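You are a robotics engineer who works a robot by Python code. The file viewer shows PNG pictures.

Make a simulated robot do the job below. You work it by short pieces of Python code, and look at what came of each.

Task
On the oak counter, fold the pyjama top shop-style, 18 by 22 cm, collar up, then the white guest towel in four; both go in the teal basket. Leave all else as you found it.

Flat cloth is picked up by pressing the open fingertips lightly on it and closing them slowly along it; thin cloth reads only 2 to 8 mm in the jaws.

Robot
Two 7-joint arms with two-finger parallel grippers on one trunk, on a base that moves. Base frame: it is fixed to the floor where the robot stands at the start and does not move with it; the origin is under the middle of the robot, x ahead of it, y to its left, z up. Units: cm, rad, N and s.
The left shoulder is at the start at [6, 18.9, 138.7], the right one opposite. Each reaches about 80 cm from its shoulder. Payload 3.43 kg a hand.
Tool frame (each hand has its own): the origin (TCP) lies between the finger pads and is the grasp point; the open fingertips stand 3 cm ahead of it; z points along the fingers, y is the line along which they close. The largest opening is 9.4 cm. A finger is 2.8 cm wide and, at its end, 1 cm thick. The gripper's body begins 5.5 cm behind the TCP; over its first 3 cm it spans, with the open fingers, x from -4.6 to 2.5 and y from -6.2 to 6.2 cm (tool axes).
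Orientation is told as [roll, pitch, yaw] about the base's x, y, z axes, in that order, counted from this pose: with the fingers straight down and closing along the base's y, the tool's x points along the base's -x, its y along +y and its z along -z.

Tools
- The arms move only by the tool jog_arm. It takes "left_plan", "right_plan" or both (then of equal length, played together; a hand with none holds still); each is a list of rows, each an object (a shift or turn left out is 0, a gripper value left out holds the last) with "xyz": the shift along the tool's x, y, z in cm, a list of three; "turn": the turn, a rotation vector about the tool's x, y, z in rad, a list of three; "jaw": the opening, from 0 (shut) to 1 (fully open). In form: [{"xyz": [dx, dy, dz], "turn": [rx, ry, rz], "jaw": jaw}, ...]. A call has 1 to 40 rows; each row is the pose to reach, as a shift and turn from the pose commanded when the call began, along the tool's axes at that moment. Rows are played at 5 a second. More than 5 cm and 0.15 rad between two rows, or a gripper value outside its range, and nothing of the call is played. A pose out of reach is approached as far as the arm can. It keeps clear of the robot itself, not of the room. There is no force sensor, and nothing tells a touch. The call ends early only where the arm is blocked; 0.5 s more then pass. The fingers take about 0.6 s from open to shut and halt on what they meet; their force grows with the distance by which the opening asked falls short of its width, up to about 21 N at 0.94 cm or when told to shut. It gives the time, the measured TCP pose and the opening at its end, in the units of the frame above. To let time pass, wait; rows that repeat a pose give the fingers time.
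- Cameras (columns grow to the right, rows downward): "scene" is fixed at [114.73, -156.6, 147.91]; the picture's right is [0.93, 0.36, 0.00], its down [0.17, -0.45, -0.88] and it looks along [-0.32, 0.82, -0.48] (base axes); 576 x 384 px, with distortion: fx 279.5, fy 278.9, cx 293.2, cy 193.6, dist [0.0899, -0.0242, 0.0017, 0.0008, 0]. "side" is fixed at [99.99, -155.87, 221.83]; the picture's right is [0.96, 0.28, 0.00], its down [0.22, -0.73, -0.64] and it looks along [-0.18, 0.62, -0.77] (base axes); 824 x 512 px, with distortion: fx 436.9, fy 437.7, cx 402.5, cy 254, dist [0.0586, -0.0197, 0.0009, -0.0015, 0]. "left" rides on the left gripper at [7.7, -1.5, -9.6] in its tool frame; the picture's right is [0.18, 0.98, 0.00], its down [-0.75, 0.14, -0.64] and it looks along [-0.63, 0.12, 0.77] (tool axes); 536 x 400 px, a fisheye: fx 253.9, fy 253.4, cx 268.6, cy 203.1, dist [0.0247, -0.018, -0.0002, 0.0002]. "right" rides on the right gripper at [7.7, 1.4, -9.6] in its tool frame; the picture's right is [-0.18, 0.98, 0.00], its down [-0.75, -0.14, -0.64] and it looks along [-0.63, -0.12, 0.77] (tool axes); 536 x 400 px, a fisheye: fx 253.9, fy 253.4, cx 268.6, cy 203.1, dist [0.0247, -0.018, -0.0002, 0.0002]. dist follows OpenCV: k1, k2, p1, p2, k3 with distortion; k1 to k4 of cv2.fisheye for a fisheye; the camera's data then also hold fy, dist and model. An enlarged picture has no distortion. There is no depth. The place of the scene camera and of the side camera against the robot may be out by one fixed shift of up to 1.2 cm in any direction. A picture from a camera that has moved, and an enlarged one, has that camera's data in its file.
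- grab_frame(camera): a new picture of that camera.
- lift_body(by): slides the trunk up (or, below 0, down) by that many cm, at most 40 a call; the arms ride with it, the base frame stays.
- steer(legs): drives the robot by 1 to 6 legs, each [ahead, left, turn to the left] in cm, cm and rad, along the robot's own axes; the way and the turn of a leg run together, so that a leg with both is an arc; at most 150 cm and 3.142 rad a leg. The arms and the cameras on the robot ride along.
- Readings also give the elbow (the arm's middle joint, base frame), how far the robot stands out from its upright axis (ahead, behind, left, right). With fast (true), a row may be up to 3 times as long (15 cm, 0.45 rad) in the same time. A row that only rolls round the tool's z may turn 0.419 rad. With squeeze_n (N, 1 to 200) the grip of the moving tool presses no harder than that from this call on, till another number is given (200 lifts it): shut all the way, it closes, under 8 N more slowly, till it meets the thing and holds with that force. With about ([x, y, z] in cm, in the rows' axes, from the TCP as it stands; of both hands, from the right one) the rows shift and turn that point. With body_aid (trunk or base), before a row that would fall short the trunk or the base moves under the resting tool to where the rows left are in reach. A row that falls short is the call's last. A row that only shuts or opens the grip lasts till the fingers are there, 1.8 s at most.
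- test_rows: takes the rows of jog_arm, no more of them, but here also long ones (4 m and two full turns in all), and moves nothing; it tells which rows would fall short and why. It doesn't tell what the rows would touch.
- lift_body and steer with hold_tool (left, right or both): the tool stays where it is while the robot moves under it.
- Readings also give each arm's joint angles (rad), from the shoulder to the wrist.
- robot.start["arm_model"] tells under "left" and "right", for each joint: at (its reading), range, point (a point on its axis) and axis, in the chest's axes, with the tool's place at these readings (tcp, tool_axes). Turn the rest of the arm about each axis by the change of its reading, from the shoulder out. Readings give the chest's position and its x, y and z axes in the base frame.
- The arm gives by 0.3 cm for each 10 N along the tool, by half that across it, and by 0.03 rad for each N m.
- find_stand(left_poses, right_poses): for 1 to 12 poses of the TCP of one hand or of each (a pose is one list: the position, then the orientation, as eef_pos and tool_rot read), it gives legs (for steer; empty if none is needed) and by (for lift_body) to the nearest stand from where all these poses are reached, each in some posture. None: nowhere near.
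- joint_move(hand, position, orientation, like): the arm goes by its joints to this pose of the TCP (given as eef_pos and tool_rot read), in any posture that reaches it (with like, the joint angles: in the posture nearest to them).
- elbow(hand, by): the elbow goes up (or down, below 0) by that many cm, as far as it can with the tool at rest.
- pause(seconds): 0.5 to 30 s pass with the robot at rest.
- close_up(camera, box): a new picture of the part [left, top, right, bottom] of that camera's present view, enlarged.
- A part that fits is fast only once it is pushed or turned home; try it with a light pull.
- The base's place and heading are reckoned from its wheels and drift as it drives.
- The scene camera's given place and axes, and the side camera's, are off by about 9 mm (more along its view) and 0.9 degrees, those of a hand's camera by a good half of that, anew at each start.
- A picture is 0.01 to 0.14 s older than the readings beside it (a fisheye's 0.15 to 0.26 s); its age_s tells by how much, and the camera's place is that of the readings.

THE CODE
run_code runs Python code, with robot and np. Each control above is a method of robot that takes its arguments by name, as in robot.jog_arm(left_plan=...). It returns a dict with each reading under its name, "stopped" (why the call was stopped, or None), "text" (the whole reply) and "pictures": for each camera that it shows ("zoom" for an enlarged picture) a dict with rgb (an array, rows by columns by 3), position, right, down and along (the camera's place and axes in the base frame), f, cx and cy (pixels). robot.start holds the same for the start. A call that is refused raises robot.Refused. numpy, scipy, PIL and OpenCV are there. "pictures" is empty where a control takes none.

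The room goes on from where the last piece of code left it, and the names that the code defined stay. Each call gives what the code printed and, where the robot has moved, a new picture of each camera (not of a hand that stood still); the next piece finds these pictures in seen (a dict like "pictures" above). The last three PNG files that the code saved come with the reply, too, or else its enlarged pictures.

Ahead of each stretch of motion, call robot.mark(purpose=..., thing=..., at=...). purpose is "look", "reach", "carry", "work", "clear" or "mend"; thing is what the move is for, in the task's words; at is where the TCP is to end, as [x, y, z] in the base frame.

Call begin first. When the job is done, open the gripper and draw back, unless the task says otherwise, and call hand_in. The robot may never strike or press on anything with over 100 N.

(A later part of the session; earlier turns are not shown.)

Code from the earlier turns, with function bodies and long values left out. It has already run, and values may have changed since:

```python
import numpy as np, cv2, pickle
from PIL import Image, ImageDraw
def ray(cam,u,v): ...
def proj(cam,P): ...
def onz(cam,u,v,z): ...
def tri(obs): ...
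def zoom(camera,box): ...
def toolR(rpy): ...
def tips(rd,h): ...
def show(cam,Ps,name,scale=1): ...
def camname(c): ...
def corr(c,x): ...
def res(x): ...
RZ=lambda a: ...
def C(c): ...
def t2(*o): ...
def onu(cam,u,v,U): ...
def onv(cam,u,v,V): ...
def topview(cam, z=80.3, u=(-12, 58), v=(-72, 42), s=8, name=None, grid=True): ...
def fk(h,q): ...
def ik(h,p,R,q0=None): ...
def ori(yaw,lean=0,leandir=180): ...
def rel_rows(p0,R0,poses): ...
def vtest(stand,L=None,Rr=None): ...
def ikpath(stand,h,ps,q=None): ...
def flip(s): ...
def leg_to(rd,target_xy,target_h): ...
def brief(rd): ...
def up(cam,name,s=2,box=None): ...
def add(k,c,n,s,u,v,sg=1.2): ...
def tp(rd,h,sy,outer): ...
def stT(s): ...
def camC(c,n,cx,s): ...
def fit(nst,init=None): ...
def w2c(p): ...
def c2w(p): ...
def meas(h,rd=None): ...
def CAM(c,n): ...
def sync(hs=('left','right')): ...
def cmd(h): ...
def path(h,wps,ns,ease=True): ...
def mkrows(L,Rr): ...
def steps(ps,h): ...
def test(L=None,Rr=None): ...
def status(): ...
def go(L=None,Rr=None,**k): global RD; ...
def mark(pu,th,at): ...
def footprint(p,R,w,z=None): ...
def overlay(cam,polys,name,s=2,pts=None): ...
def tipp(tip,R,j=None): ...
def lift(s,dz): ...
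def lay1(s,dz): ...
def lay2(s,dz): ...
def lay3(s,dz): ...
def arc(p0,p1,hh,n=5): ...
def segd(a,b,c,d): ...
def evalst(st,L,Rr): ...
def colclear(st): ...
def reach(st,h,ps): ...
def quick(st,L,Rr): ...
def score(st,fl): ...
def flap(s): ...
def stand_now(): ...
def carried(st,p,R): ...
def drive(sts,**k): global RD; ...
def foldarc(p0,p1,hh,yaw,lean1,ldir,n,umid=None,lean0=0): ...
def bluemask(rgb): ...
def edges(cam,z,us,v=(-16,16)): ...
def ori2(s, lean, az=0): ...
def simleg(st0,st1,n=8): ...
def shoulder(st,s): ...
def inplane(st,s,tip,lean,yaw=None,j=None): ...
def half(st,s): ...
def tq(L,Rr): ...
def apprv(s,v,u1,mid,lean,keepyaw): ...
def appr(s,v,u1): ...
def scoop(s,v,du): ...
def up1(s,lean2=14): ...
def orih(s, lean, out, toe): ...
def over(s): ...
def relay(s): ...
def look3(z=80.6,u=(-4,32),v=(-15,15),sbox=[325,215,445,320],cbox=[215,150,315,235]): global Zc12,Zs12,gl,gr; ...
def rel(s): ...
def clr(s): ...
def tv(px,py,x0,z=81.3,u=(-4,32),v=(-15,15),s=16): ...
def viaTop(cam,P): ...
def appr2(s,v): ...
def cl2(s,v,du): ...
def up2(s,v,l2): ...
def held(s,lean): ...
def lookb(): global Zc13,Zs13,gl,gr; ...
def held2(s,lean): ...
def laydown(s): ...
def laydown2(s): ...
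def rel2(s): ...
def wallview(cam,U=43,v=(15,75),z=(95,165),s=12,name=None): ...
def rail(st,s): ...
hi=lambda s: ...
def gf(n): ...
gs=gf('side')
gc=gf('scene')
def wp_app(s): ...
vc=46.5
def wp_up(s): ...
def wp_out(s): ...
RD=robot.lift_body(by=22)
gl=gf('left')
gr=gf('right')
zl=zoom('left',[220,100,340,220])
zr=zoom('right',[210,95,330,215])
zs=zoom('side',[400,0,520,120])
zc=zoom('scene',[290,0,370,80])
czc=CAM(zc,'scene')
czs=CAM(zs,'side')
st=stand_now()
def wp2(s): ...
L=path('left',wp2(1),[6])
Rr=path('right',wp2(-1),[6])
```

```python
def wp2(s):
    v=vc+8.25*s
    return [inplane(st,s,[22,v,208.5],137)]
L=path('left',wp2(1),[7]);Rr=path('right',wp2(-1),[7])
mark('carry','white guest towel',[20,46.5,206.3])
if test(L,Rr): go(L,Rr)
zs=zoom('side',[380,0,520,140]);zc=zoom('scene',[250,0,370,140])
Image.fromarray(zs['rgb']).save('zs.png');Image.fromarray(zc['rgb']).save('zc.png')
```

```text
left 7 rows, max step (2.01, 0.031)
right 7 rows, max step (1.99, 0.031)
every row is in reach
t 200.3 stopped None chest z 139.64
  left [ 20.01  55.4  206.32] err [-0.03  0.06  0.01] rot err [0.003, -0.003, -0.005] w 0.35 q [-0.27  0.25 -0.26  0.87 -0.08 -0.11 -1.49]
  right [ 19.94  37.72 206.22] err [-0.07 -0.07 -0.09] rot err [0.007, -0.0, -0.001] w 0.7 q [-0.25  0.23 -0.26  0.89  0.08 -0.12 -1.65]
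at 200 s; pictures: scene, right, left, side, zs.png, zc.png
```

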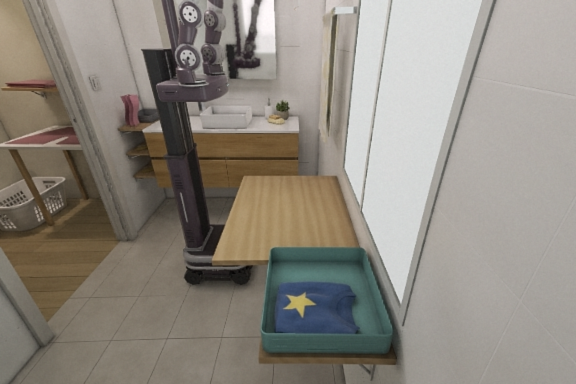

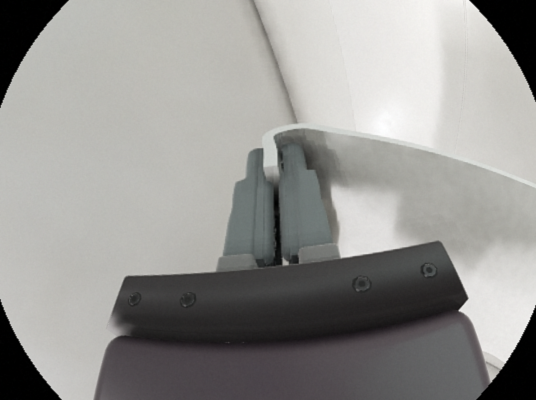

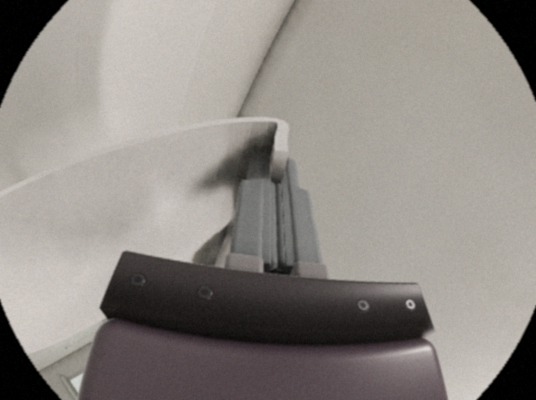

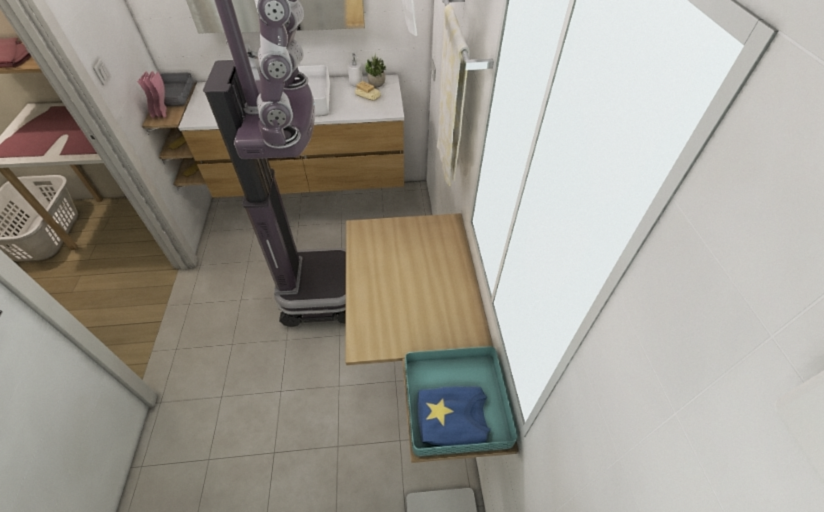

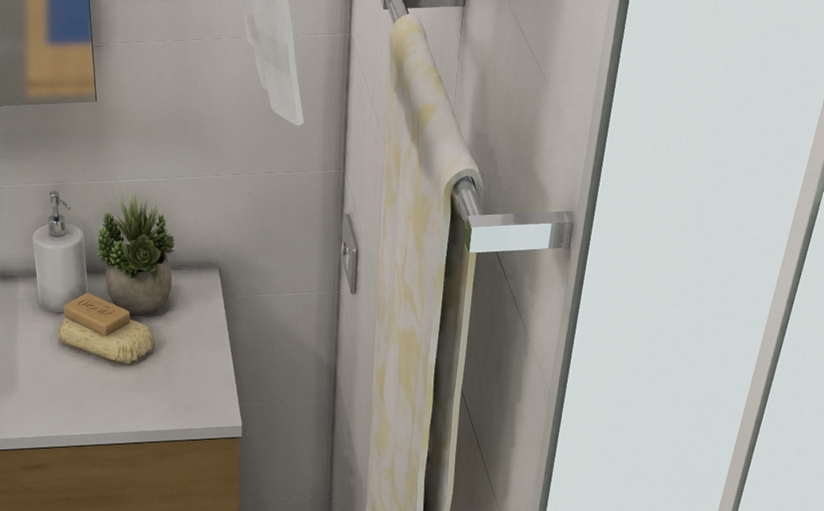

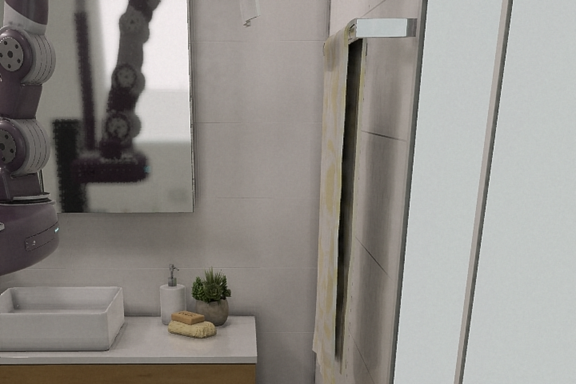

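```python
czc=CAM(zc,'scene');czs=CAM(zs,'side')
print('bottom right corner',tri([(czs,299,124),(czc,256,16)]), onv(czs,299,124,36))
gs3=gf('side');gc3=gf('scene')
def crop(g,b,k): return cv2.resize(np.ascontiguousarray(g['rgb'][b[1]:b[3],b[0]:b[2]]),None,fx=k,fy=k,interpolation=cv2.INTER_CUBIC)
A=np.hstack([crop(gs,[420,0,500,200],4),crop(gs3,[420,0,500,200],4),crop(gc,[300,0,370,160],5),crop(gc3,[300,0,370,160],5)])
Image.fromarray(A).save('cmp.png')
```

```text
bottom right corner (array([ 31.29,  36.54, 158.89]), [0.63, 0.63]) [ 31.85  36.   159.24]
at 203 s; pictures: cmp.png
```

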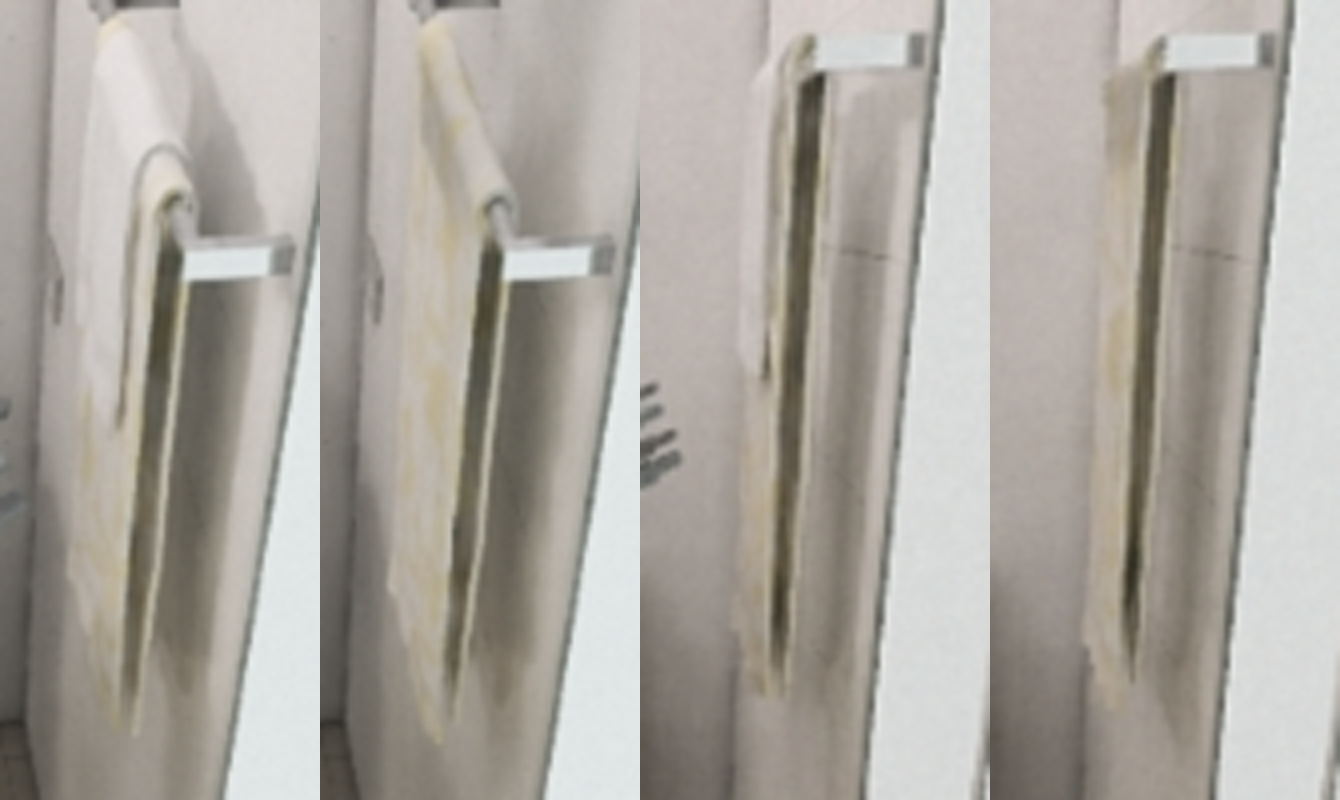

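```python
def oriS(s,lean,az=3): return RZ(np.radians(-90))@ori2(s,lean,az)
uc=7.3
def drape_wps(s,v0=32,l=51):
    u=uc+8.25*s
    pts=[(v0+3,80+l+4,92),(v0-3,80+l-1.5,90),(v0-15,80+l-13,80),(v0-28,80+l-26,65),(v0-16,80+13,60),(v0-3,81.9,58)]
    return [tipp([u,v,z],oriS(s,le)) for v,z,le in pts]
for stand in [(-2,48,-70,118),(-2,62,-70,118),(-5,70,-75,118),(-8,68,-70,118),(-10,65,-65,118),(-10,65,-65,125),(-15,62,-60,118),(-15,62,-60,128)]:
    out=[]
    for h,s in(('left',1),('right',-1)):
        ps=drape_wps(s)
        res=ikpath(stand,h,ps,np.array([-0.2,0.0,0.1,2.0,0,-0.8,-1.57]))
        out.append((h,[round(float(o[1]),1) for o in res],[round(o[0][5],2) for o in res],[round(o[0][4],2) for o in res],'elbow u max',max(o[2][3][0] for o in res).round(0)))
    print(stand);print('  ',out[0]);print('  ',out[1])
print(RD['stands out'])
print(robot.start['arm_model']['left']['range'])
```

```text
(-2, 48, -70, 118)
   ('left', [12.5, 11.9, 5.5, 17.4, 7.3, 0.0], [np.float64(-1.98), np.float64(-1.73), np.float64(-0.59), np.float64(-0.55), np.float64(-0.56), np.float64(-1.22)], [np.float64(-2.78), np.float64(-2.76), np.float64(-1.7), np.float64(-1.55), np.float64(-1.52), np.float64(-1.12)], 'elbow u max', np.float64(37.0))
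   ('right', [6.3, 0.0, 0.0, 0.0, 0.0, 0.0], [np.float64(-1.98), np.float64(-1.98), np.float64(-1.45), np.float64(-1.13), np.float64(-1.1), np.float64(-0.83)], [np.float64(2.21), np.float64(2.24), np.float64(1.81), np.float64(0.92), np.float64(1.33), np.float64(1.95)], 'elbow u max', np.float64(5.0))
(-2, 62, -70, 118)
   ('left', [11.4, 6.2, 0.0, 0.0, 0.0, 0.0], [np.float64(-1.25), np.float64(-1.34), np.float64(-1.05), np.float64(-0.71), np.float64(-1.14), np.float64(-1.62)], [np.float64(-1.45), np.float64(0.17), np.float64(-0.01), np.float64(-0.03), np.float64(-0.01), np.float64(0.03)], 'elbow u max', np.float64(17.0))
   ('right', [0.1, 1.2, 0.0, 0.0, 0.0, 0.0], [np.float64(-1.92), np.float64(-1.66), np.float64(-1.24), np.float64(-0.95), np.float64(-1.24), np.float64(-1.16)], [np.float64(1.85), np.float64(1.68), np.float64(1.01), np.float64(0.58), np.float64(0.71), np.float64(1.16)], 'elbow u max', np.float64(9.0))
(-5, 70, -75, 118)
   ('left', [6.2, 0.5, 0.0, 0.0, 0.0, 0.0], [np.float64(-0.93), np.float64(-0.96), np.float64(-0.97), np.float64(-0.55), np.float64(-0.97), np.float64(-1.44)], [np.float64(-0.86), np.float64(-0.21), np.float64(-0.14), np.float64(-0.16), np.float64(-0.11), np.float64(-0.12)], 'elbow u max', np.float64(17.0))
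   ('right', [0.0, 0.0, 0.0, 0.0, 0.0, 0.0], [np.float64(-1.52), np.float64(-1.34), np.float64(-1.11), np.float64(-0.74), np.float64(-1.05), np.float64(-1.23)], [np.float64(1.48), np.float64(1.24), np.float64(0.83), np.float64(0.65), np.float64(0.65), np.float64(0.88)], 'elbow u max', np.float64(4.0))
(-8, 68, -70, 118)
   ('left', [5.1, 0.2, 0.0, 0.0, 0.0, 0.0], [np.float64(-1.06), np.float64(-0.98), np.float64(-0.98), np.float64(-0.56), np.float64(-0.97), np.float64(-1.42)], [np.float64(-1.03), np.float64(-0.42), np.float64(-0.26), np.float64(-0.28), np.float64(-0.21), np.float64(-0.24)], 'elbow u max', np.float64(18.0))
   ('right', [0.0, 0.0, 0.0, 0.0, 0.0, 0.0], [np.float64(-1.64), np.float64(-1.44), np.float64(-1.16), np.float64(-0.8), np.float64(-1.07), np.float64(-1.17)], [np.float64(1.59), np.float64(1.39), np.float64(0.97), np.float64(0.73), np.float64(0.77), np.float64(1.03)], 'elbow u max', np.float64(4.0))
(-10, 65, -65, 118)
   ('left', [4.8, 0.5, 0.0, 0.0, 0.0, 0.0], [np.float64(-1.19), np.float64(-1.04), np.float64(-1.0), np.float64(-0.6), np.float64(-0.99), np.float64(-1.42)], [np.float64(-1.17), np.float64(-0.6), np.float64(-0.36), np.float64(-0.35), np.float64(-0.28), np.float64(-0.34)], 'elbow u max', np.float64(19.0))
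   ('right', [0.0, 0.0, 0.0, 0.0, 0.0, 0.0], [np.float64(-1.77), np.float64(-1.56), np.float64(-1.23), np.float64(-0.88), np.float64(-1.1), np.float64(-1.11)], [np.float64(1.71), np.float64(1.56), np.float64(1.13), np.float64(0.8), np.float64(0.88), np.float64(1.2)], 'elbow u max', np.float64(4.0))
(-10, 65, -65, 125)
   ('left', [3.8, 0.0, 0.0, 0.0, 0.0, 0.0], [np.float64(-1.43), np.float64(-1.31), np.float64(-1.19), np.float64(-0.7), np.float64(-1.05), np.float64(-1.4)], [np.float64(-0.94), np.float64(-0.51), np.float64(-0.32), np.float64(-0.31), np.float64(-0.27), np.float64(-0.35)], 'elbow u max', np.float64(19.0))
   ('right', [0.0, 0.0, 0.0, 0.0, 0.0, 0.0], [np.float64(-1.72), np.float64(-1.56), np.float64(-1.34), np.float64(-0.99), np.float64(-1.16), np.float64(-1.11)], [np.float64(1.76), np.float64(1.55), np.float64(1.06), np.float64(0.72), np.float64(0.85), np.float64(1.2)], 'elbow u max', np.float64(4.0))
(-15, 62, -60, 118)
   ('left', [2.2, 0.0, 0.0, 0.0, 0.0, 0.0], [np.float64(-1.3), np.float64(-1.15), np.float64(-1.03), np.float64(-0.63), np.float64(-0.99), np.float64(-1.35)], [np.float64(-1.28), np.float64(-0.88), np.float64(-0.57), np.float64(-0.54), np.float64(-0.45), np.float64(-0.56)], 'elbow u max', np.float64(21.0))
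   ('right', [0.0, 0.0, 0.0, 0.0, 0.0, 0.0], [np.float64(-1.85), np.float64(-1.65), np.float64(-1.28), np.float64(-0.92), np.float64(-1.07), np.float64(-1.03)], [np.float64(1.77), np.float64(1.68), np.float64(1.33), np.float64(0.98), np.float64(1.1), np.float64(1.43)], 'elbow u max', np.float64(1.0))
(-15, 62, -60, 128)
   ('left', [0.7, 0.0, 0.0, 0.0, 0.0, 0.0], [np.float64(-1.45), np.float64(-1.43), np.float64(-1.25), np.float64(-0.75), np.float64(-1.05), np.float64(-1.3)], [np.float64(-1.1), np.float64(-0.79), np.float64(-0.51), np.float64(-0.46), np.float64(-0.44), np.float64(-0.57)], 'elbow u max', np.float64(20.0))
   ('right', [0.0, 0.0, 0.0, 0.0, 0.0, 0.0], [np.float64(-1.76), np.float64(-1.61), np.float64(-1.37), np.float64(-1.05), np.float64(-1.12), np.float64(-1.03)], [np.float64(1.86), np.float64(1.7), np.float64(1.26), np.float64(0.87), np.float64(1.04), np.float64(1.43)], 'elbow u max', np.float64(1.0))
[48.0, 25.0, 27.0, 27.0]
[[-2.25147, 2.25147], [-0.31416, 2.70526], [-0.45379, 1.65806], [0.03491, 2.56563], [-2.86234, 2.86234], [-2.00713, 0.95993], [-3.00197, 3.00197]]
at 203 s; pictures: none, as the robot has not moved
```

```python
def drape_wps(s,v0=12,l=51,l0=90):
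    u=uc+8.25*s
    pts=[(v0+3,80+l+4,l0),(v0-3,80+l-1.5,l0-3),(v0-15,80+l-13,80),(v0-28,80+l-26,72),(v0-16,80+13,62),(v0-3,81.9,55)]
    return [tipp([u,v,z],oriS(s,le)) for v,z,le in pts]
for stand in [(-4,58,-75,118),(-4,60,-75,118),(-4,60,-75,112),(-4,62,-78,118),(-8,58,-70,118),(-8,58,-70,112),(-12,56,-65,118),(0,62,-82,118)]:
    out=[]
    for h,s in(('left',1),('right',-1)):
        ps=drape_wps(s)
        res=ikpath(stand,h,ps,np.array([-0.2,0.0,0.1,2.0,0,-0.8,-1.57]))
        out.append((h,[round(float(o[1]),1) for o in res],'j6',[round(float(o[0][5]),2) for o in res],'j5',[round(float(o[0][4]),2) for o in res],'j4',[round(float(o[0][3]),2) for o in res]))
    print(stand);print('  ',*out[0]);print('  ',*out[1])
```

```text
(-4, 58, -75, 118)
   left [0.0, 0.0, 0.0, 0.0, 0.0, 0.0] j6 [-0.7, -0.83, -0.82, -0.5, -0.79, -1.12] j5 [-0.16, -0.12, -0.1, -0.14, -0.09, -0.07] j4 [2.47, 2.33, 1.92, 1.27, 1.62, 1.76]
   right [0.0, 0.0, 0.0, 0.0, 0.0, 0.0] j6 [-1.19, -1.08, -0.98, -0.74, -0.95, -1.14] j5 [1.23, 0.99, 0.66, 0.53, 0.54, 0.64] j4 [2.42, 2.35, 2.05, 1.53, 1.75, 1.79]
(-4, 60, -75, 118)
   left [0.0, 0.0, 0.0, 0.0, 0.0, 0.0] j6 [-0.7, -0.8, -0.77, -0.42, -0.72, -1.04] j5 [-0.15, -0.12, -0.11, -0.16, -0.09, -0.07] j4 [2.37, 2.22, 1.81, 1.12, 1.51, 1.68]
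   right [0.0, 0.0, 0.0, 0.0, 0.0, 0.0] j6 [-1.13, -1.05, -0.95, -0.69, -0.9, -1.1] j5 [1.16, 0.94, 0.63, 0.54, 0.53, 0.61] j4 [2.39, 2.31, 1.99, 1.45, 1.7, 1.76]
(-4, 60, -75, 112)
   left [0.0, 0.0, 0.0, 0.0, 0.0, 0.0] j6 [-0.45, -0.57, -0.6, -0.32, -0.63, -0.99] j5 [-0.22, -0.16, -0.13, -0.21, -0.11, -0.07] j4 [2.27, 2.17, 1.81, 1.17, 1.61, 1.83]
   right [0.0, 0.0, 0.0, 0.0, 0.0, 0.0] j6 [-1.05, -0.92, -0.8, -0.59, -0.81, -1.05] j5 [1.29, 1.08, 0.73, 0.63, 0.58, 0.63] j4 [2.27, 2.23, 1.97, 1.48, 1.77, 1.88]
(-4, 62, -78, 118)
   left [0.0, 0.0, 0.0, 0.0, 0.0, 0.0] j6 [-0.7, -0.79, -0.75, -0.38, -0.68, -1.01] j5 [-0.15, -0.12, -0.11, -0.18, -0.1, -0.07] j4 [2.34, 2.19, 1.77, 1.06, 1.47, 1.65]
   right [0.0, 0.0, 0.0, 0.0, 0.0, 0.0] j6 [-1.07, -1.0, -0.89, -0.6, -0.82, -1.04] j5 [1.09, 0.88, 0.62, 0.59, 0.54, 0.59] j4 [2.32, 2.23, 1.89, 1.31, 1.6, 1.69]
(-8, 58, -70, 118)
   left [0.0, 0.0, 0.0, 0.0, 0.0, 0.0] j6 [-0.74, -0.83, -0.78, -0.43, -0.72, -1.04] j5 [-0.43, -0.32, -0.25, -0.33, -0.22, -0.19] j4 [2.38, 2.23, 1.82, 1.14, 1.51, 1.68]
   right [0.0, 0.0, 0.0, 0.0, 0.0, 0.0] j6 [-1.27, -1.14, -1.0, -0.76, -0.94, -1.09] j5 [1.31, 1.11, 0.77, 0.63, 0.65, 0.75] j4 [2.34, 2.3, 2.03, 1.52, 1.73, 1.75]
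(-8, 58, -70, 112)
   left [0.0, 0.0, 0.0, 0.0, 0.0, 0.0] j6 [-0.53, -0.61, -0.62, -0.34, -0.64, -0.99] j5 [-0.6, -0.42, -0.31, -0.42, -0.25, -0.2] j4 [2.28, 2.17, 1.81, 1.18, 1.61, 1.83]
   right [0.0, 0.0, 0.0, 0.0, 0.0, 0.0] j6 [-1.22, -1.05, -0.87, -0.67, -0.86, -1.04] j5 [1.39, 1.22, 0.88, 0.72, 0.7, 0.78] j4 [2.23, 2.22, 2.01, 1.55, 1.81, 1.88]
(-12, 56, -65, 118)
   left [0.0, 0.0, 0.0, 0.0, 0.0, 0.0] j6 [-0.82, -0.86, -0.79, -0.45, -0.72, -1.02] j5 [-0.67, -0.52, -0.4, -0.51, -0.35, -0.32] j4 [2.35, 2.21, 1.81, 1.13, 1.5, 1.67]
   right [0.0, 0.0, 0.0, 0.0, 0.0, 0.0] j6 [-1.4, -1.24, -1.06, -0.82, -0.97, -1.06] j5 [1.43, 1.25, 0.91, 0.73, 0.77, 0.9] j4 [2.28, 2.26, 2.04, 1.57, 1.75, 1.74]
(0, 62, -82, 118)
   left [0.0, 0.0, 0.0, 0.0, 0.0, 0.0] j6 [-0.7, -0.8, -0.77, -0.43, -0.73, -1.05] j5 [0.14, 0.08, 0.03, 0.01, 0.02, 0.04] j4 [2.38, 2.23, 1.82, 1.14, 1.52, 1.69]
   right [0.0, 0.0, 0.0, 0.0, 0.0, 0.0] j6 [-0.98, -0.95, -0.87, -0.58, -0.82, -1.07] j5 [0.97, 0.74, 0.5, 0.48, 0.43, 0.47] j4 [2.38, 2.27, 1.91, 1.32, 1.61, 1.72]
at 203 s; pictures: none, as the robot has not moved
```

```python
SS=(-4,60,-75,118)
st=stand_now();dz=st[3]-118
def wp3(s):
    p,R,_=tipp([uc+8.25*s,15,138],oriS(s,90))
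    p2,R2=carried(SS,p,R);p2=p2+[0,0,dz]
    v=vc+8.25*s
    return [inplane(st,s,[23,v,186],118),(p2,R2,None)]
L=path('left',wp3(1),[7,9]);Rr=path('right',wp3(-1),[7,9])
print([round(float(np.linalg.norm((a[0]+3*a[1][:,2])-(b[0]+3*b[1][:,2]))),2) for a,b in zip(L,Rr)])
ok=test(L,Rr)
for h,ps in(('left',L),('right',Rr)):
    for o in ikpath(st,h,ps,np.array(RD[h+'_joint angles']))[1::2]: print(h,np.round(o[0],2),np.round(o[1],3))
print(np.round(simleg(st,SS),1))
```

```text
[16.49, 16.49, 16.5, 16.51, 16.52, 16.51, 16.5, 16.55, 16.54, 16.48, 16.41, 16.36, 16.33, 16.35, 16.41, 16.5]
left 16 rows, max step (3.7, 0.054)
right 16 rows, max step (3.7, 0.073)
every row is in reach
left [-0.28  0.08 -0.2   1.17  0.02 -0.2  -1.59] 0.0
left [-0.28 -0.1  -0.12  1.49  0.01 -0.33 -1.58] 0.0
left [-0.28 -0.22 -0.04  1.74  0.01 -0.44 -1.58] 0.0
left [-0.27 -0.28 -0.01  1.93 -0.01 -0.5  -1.56] 0.0
left [-0.26 -0.28 -0.04  2.13 -0.05 -0.56 -1.52] 0.0
left [-0.24 -0.28  0.    2.26 -0.09 -0.62 -1.49] 0.0
left [-0.23 -0.27  0.04  2.33 -0.13 -0.65 -1.46] 0.0
left [-0.22 -0.26  0.05  2.35 -0.18 -0.58 -1.42] 0.0
right [-0.23  0.07 -0.2   1.18 -0.02 -0.2  -1.54] 0.0
right [-0.23 -0.11 -0.12  1.5  -0.02 -0.33 -1.55] 0.0
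right [-0.23 -0.23 -0.04  1.75 -0.01 -0.44 -1.55] 0.0
right [-0.28 -0.28 -0.04  1.96  0.18 -0.51 -1.76] 0.0
right [-0.4  -0.28 -0.09  2.17  0.53 -0.64 -2.09] 0.0
right [-0.54 -0.28 -0.06  2.31  0.79 -0.83 -2.27] 0.0
right [-0.68 -0.25 -0.02  2.37  1.01 -0.99 -2.37] 0.0
right [-0.77 -0.2  -0.01  2.36  1.22 -1.09 -2.48] 0.0
[[-23.9  48.1  -1.4 139.6]
 [-22.2  51.3 -11.9 139.6]
 [-20.1  54.  -22.4 139.6]
 [-17.4  56.4 -32.9 139.6]
 [-14.4  58.2 -43.5 139.6]
 [-11.   59.4 -54.  139.6]
 [ -7.5  60.  -64.5 139.6]
 [ -4.   60.  -75.  139.6]]
at 205 s; pictures: scene, side
```

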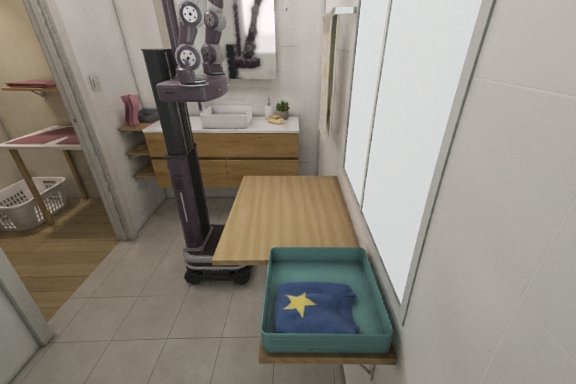

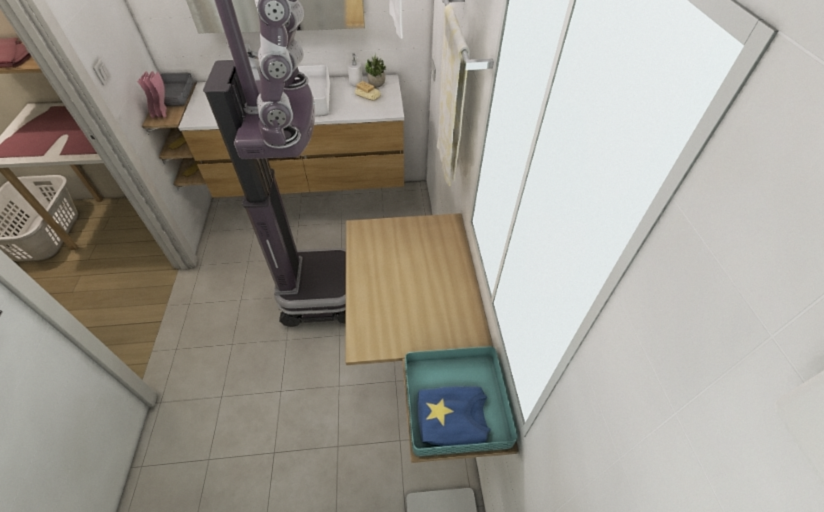

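```python
mark('carry','white guest towel',[uc,18,138])
go(L,Rr)
if not RD['stopped']:
    RD=robot.lift_body(by=-(stand_now()[3]-118));sync()
    if not RD['stopped']: drive([SS])
print(RD['stopped'])
```

```text
t 209.8 stopped None chest z 139.93
  left [ 21.96  55.66 159.65] err [0.17 0.13 0.01] rot err [0.003, -0.004, -0.0] w 0.35 q [-0.2  -0.27  0.08  2.34 -0.2  -0.59 -1.41]
  right [ 17.41  39.47 159.58] err [ 0.15  0.13 -0.06] rot err [0.003, -0.006, 0.003] w 0.7 q [-0.78 -0.23  0.05  2.33  1.21 -1.1  -2.46]
legs [[ 8.96 23.43 -1.3 ]] stand [ -3.82  60.08 -74.79 118.02]
t 217.0 stopped None chest z 118.02
  left [ 16.14  18.   137.74] err [-0.06  0.04 -0.08] rot err [0.002, 0.001, 0.002] w 0.35 q [-0.2  -0.27  0.08  2.33 -0.2  -0.59 -1.41]
  right [ -0.69  17.98 137.7 ] err [-0.09  0.01 -0.09] rot err [-0.0, 0.0, 0.002] w 0.7 q [-0.78 -0.22  0.05  2.33  1.21 -1.1  -2.46]
None
at 217 s; pictures: scene, right, left, side
```

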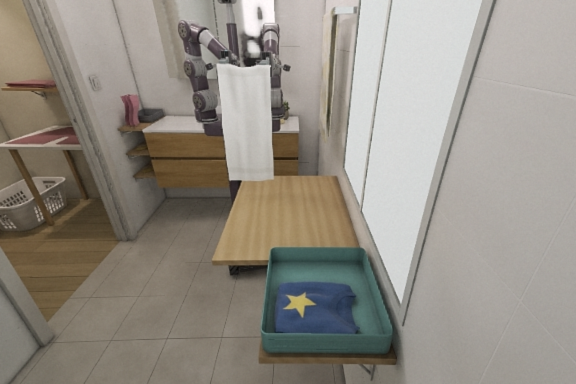

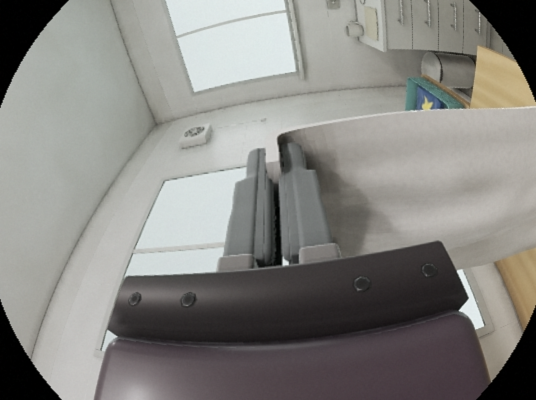

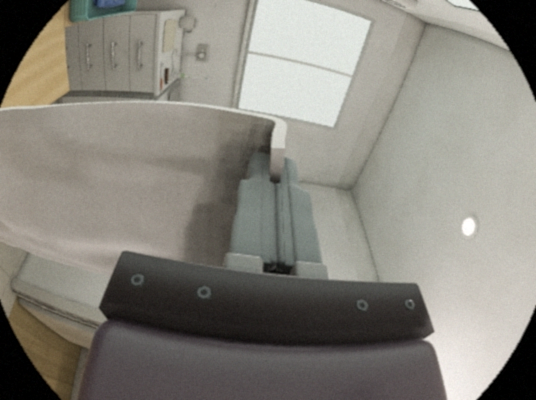

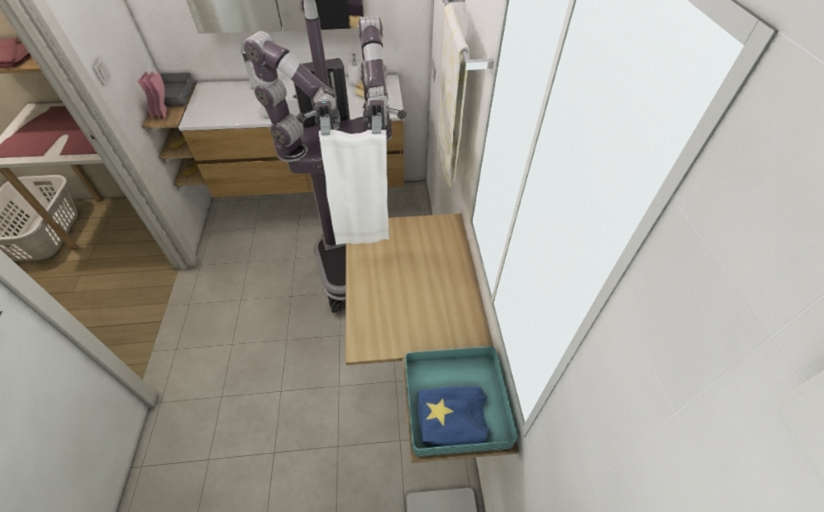

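```python
zs=zoom('side',[290,110,420,260]);zc=zoom('scene',[190,50,310,195])
Image.fromarray(zs['rgb']).resize((zs['rgb'].shape[1]*2,zs['rgb'].shape[0]*2),Image.LANCZOS).save('zs.png');Image.fromarray(zc['rgb']).resize((zc['rgb'].shape[1]*3,zc['rgb'].shape[0]*3),Image.LANCZOS).save('zc.png')
print(zs['rgb'].shape,zc['rgb'].shape)
czc=CAM(zc,'scene');czs=CAM(zs,'side')
for h in('left','right'):
    p,R=meas(h);tip=p+3*R[:,2]
    print(h,tip.round(2),(proj(czs,tip)*2).round(0),(proj(czc,tip)*3).round(0))
```

```text
(511, 824, 3) (384, 576, 3)
left [ 16.    15.01 137.75] [[970. 169.]] [[966. 122.]]
right [ -0.51  14.99 137.72] [[621. 189.]] [[640. 124.]]
at 219 s; pictures: zs.png, zc.png
```

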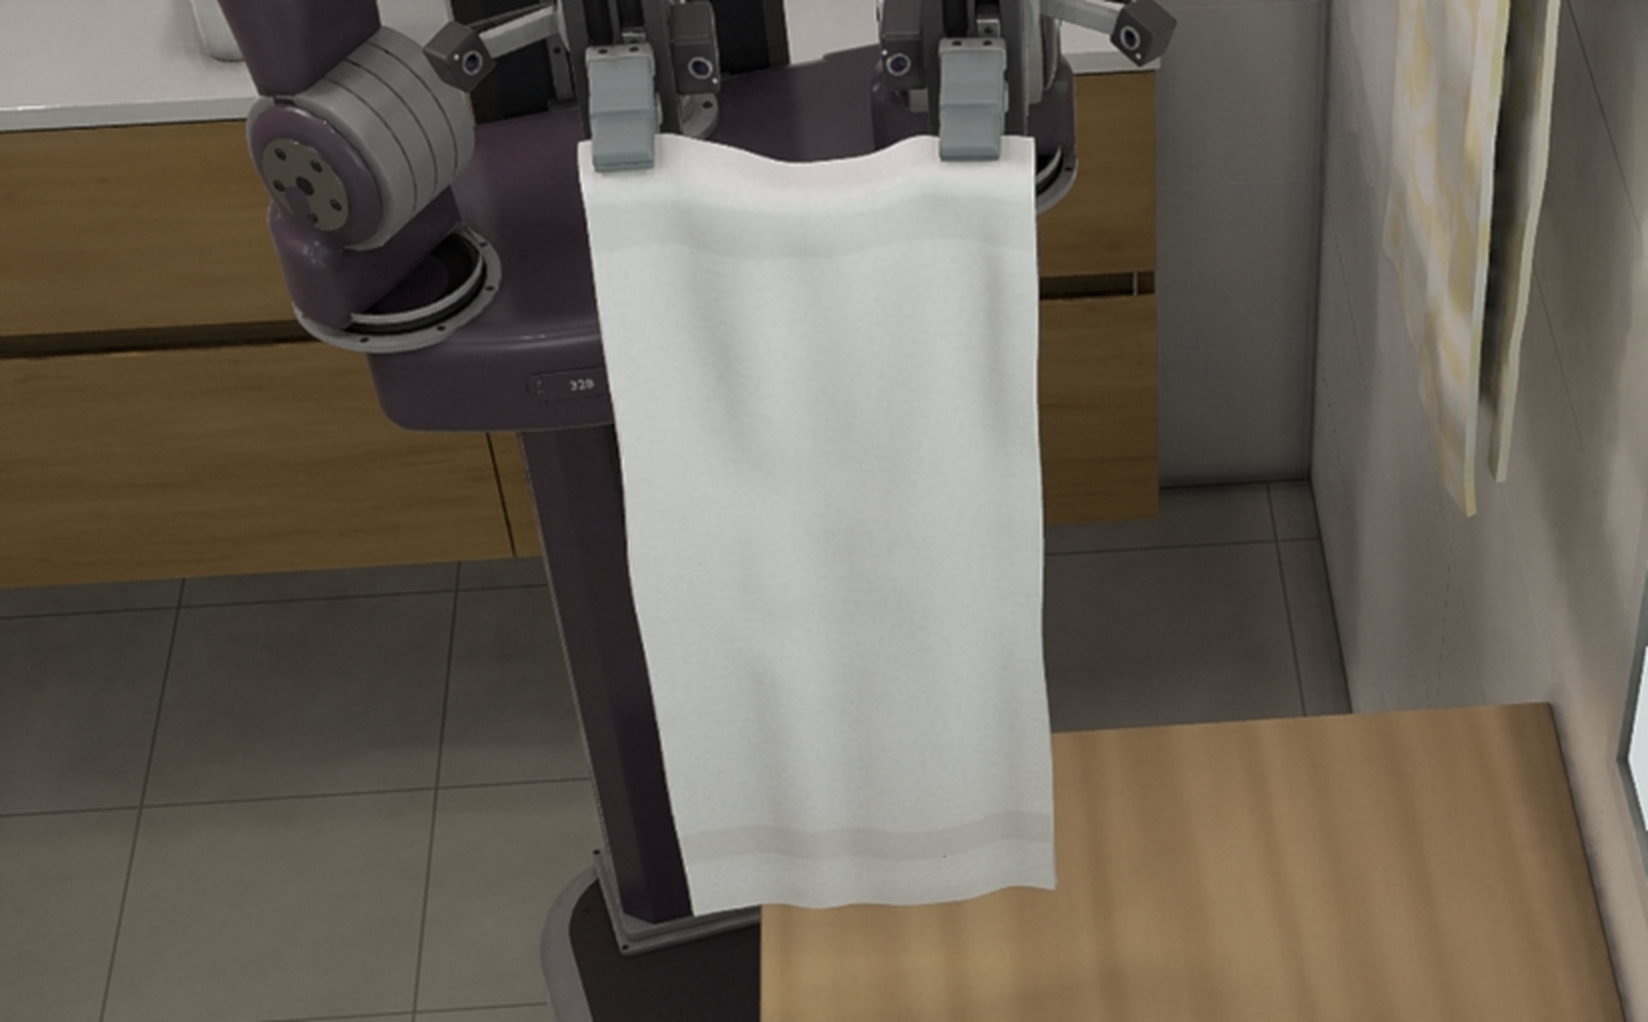

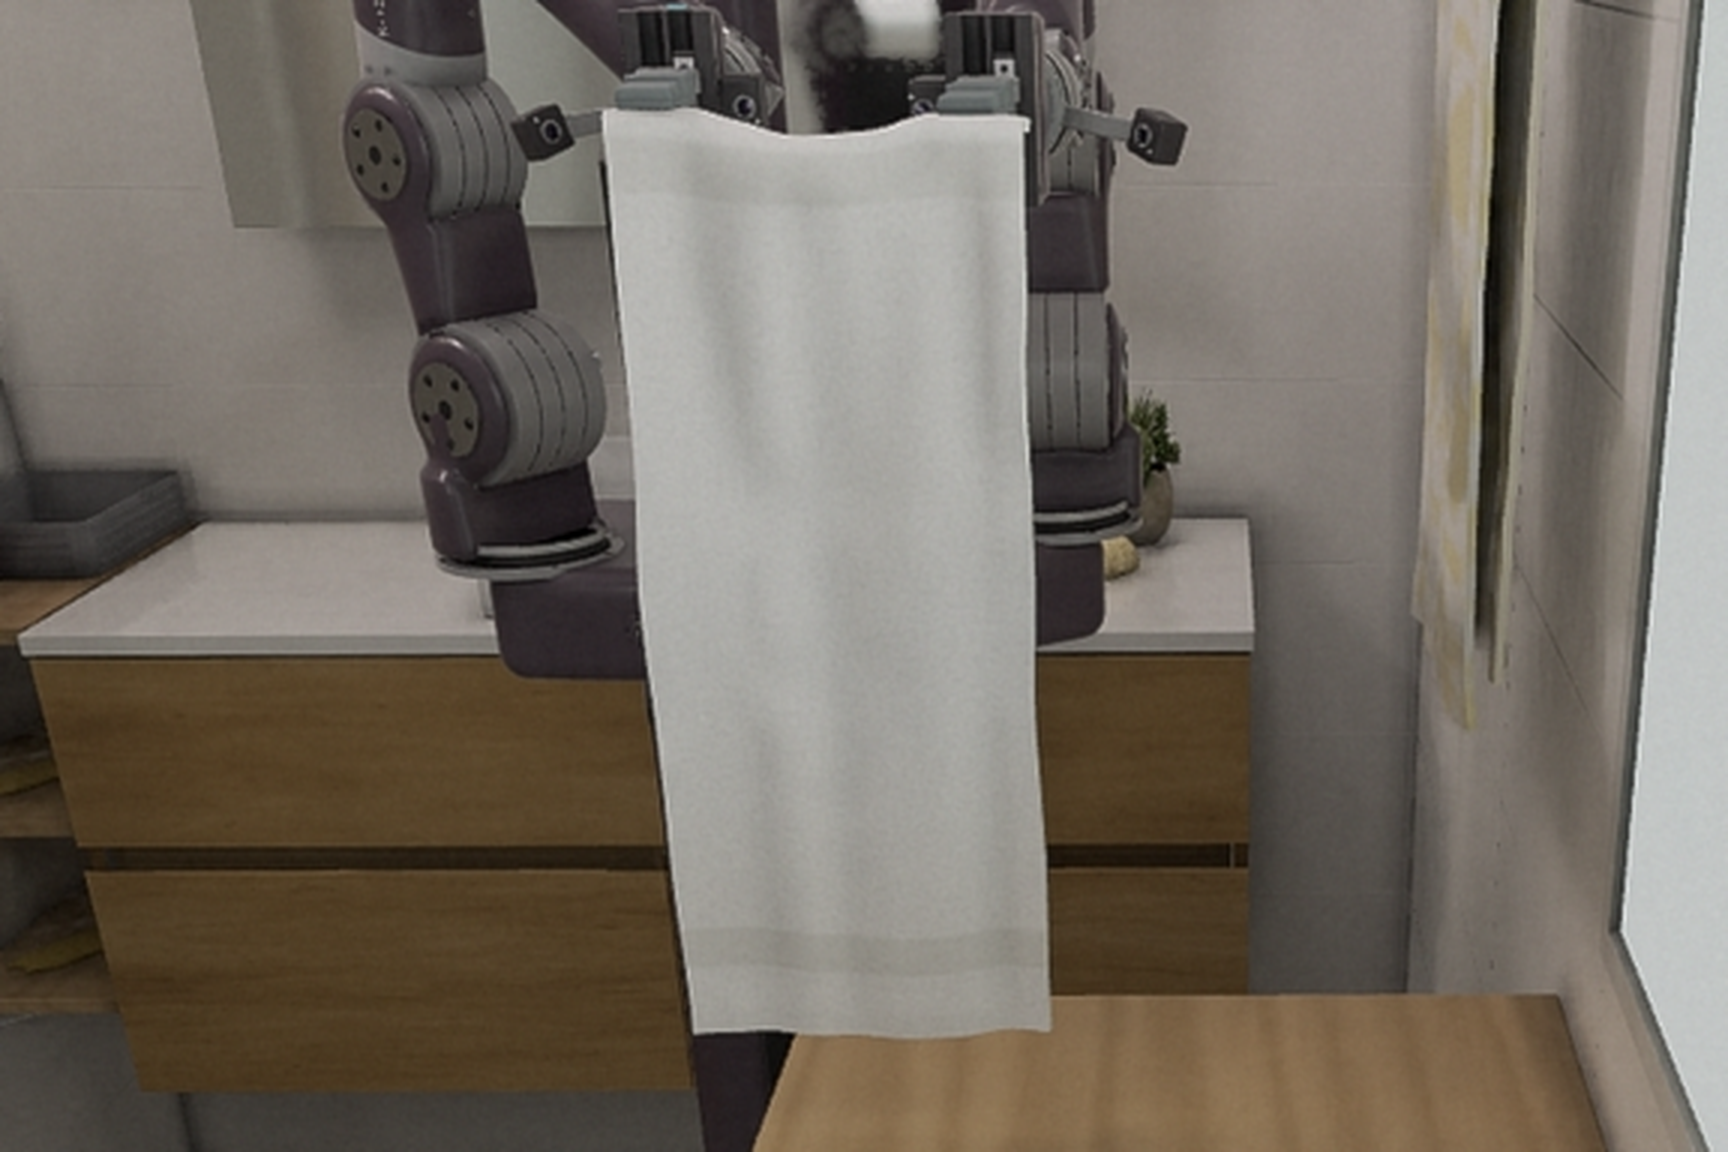

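```python
def t2(a,b): return tri([(czs,a[0]/2,a[1]/2),(czc,b[0]/3,b[1]/3)])
print('bottom near-front',t2((693,915),(694,1033)))
print('bottom wall side',t2((1056,888),(1051,1030)))
print('R upper finger tip top',t2((624,168),(645,108)), 'L',t2((969,160),(967,113)))
print('counter far right corner',t2((1549,703),(1557,995)))
print('yellow corners',t2((1471,516),(1470,728)),t2((1501,480),(1494,682)))
print('counter front edge', onz(czs,762/2,905/2,79.9),onz(czs,761/2,1015/2,79.9),onz(czc,790/3,1045/3,79.9))
```

```text
bottom near-front (array([-3.36, 14.34, 87.02]), [0.04, 0.04])
bottom wall side (array([18.45, 14.52, 87.06]), [0.02, 0.02])
R upper finger tip top (array([ -0.31,  15.66, 138.41]), [0.0, 0.0]) L (array([ 16.01,  15.18, 138.14]), [0.06, 0.06])
counter far right corner (array([52.56, 34.5 , 80.08]), [0.02, 0.02])
yellow corners (array([ 44.95,  29.84, 101.07]), [0.04, 0.04]) (array([ 46.32,  29.21, 104.29]), [0.13, 0.13])
counter front edge [-0.03 21.2  79.9 ] [-0.08 12.13 79.9 ] [-0.22 27.26 79.9 ]
at 219 s; pictures: none, as the robot has not moved
```

```python
uc=7.45
def ph1(s):
    u=uc+8.27*s
    pts=[(14.3,132.0,90),(7.0,129.0,87),(-5.5,117.0,80),(-17.0,105.3,72)]
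    return [tipp([u,v,z],oriS(s,le)) for v,z,le in pts]
L=path('left',ph1(1),[3,4,8,8]);Rr=path('right',ph1(-1),[3,4,8,8])
mark('work','white guest towel',[uc,-14,106])
if test(L,Rr): go(L,Rr)
zs=zoom('side',[300,170,430,320]);zc=zoom('scene',[180,100,310,250])
Image.fromarray(zs['rgb']).resize((zs['rgb'].shape[1]*2,zs['rgb'].shape[0]*2),Image.LANCZOS).save('zs.png');Image.fromarray(zc['rgb']).resize((zc['rgb'].shape[1]*3,zc['rgb'].shape[0]*3),Image.LANCZOS).save('zc.png')
```

```text
left 23 rows, max step (2.5, 0.017)
right 23 rows, max step (2.5, 0.017)
every row is in reach
t 224.5 stopped None chest z 118.02
  left [ 15.85 -14.11 106.08] err [-0.02  0.04 -0.15] rot err [0.004, 0.004, 0.001] w 0.35 q [-0.25  1.14  0.07  1.05 -0.19 -0.38 -1.42]
  right [ -1.   -14.23 106.08] err [-0.03 -0.08 -0.15] rot err [-0.001, -0.0, -0.001] w 0.7 q [-0.14  0.92  0.18  1.39  0.56 -0.66 -1.92]
at 225 s; pictures: scene, right, left, side, zs.png, zc.png
```

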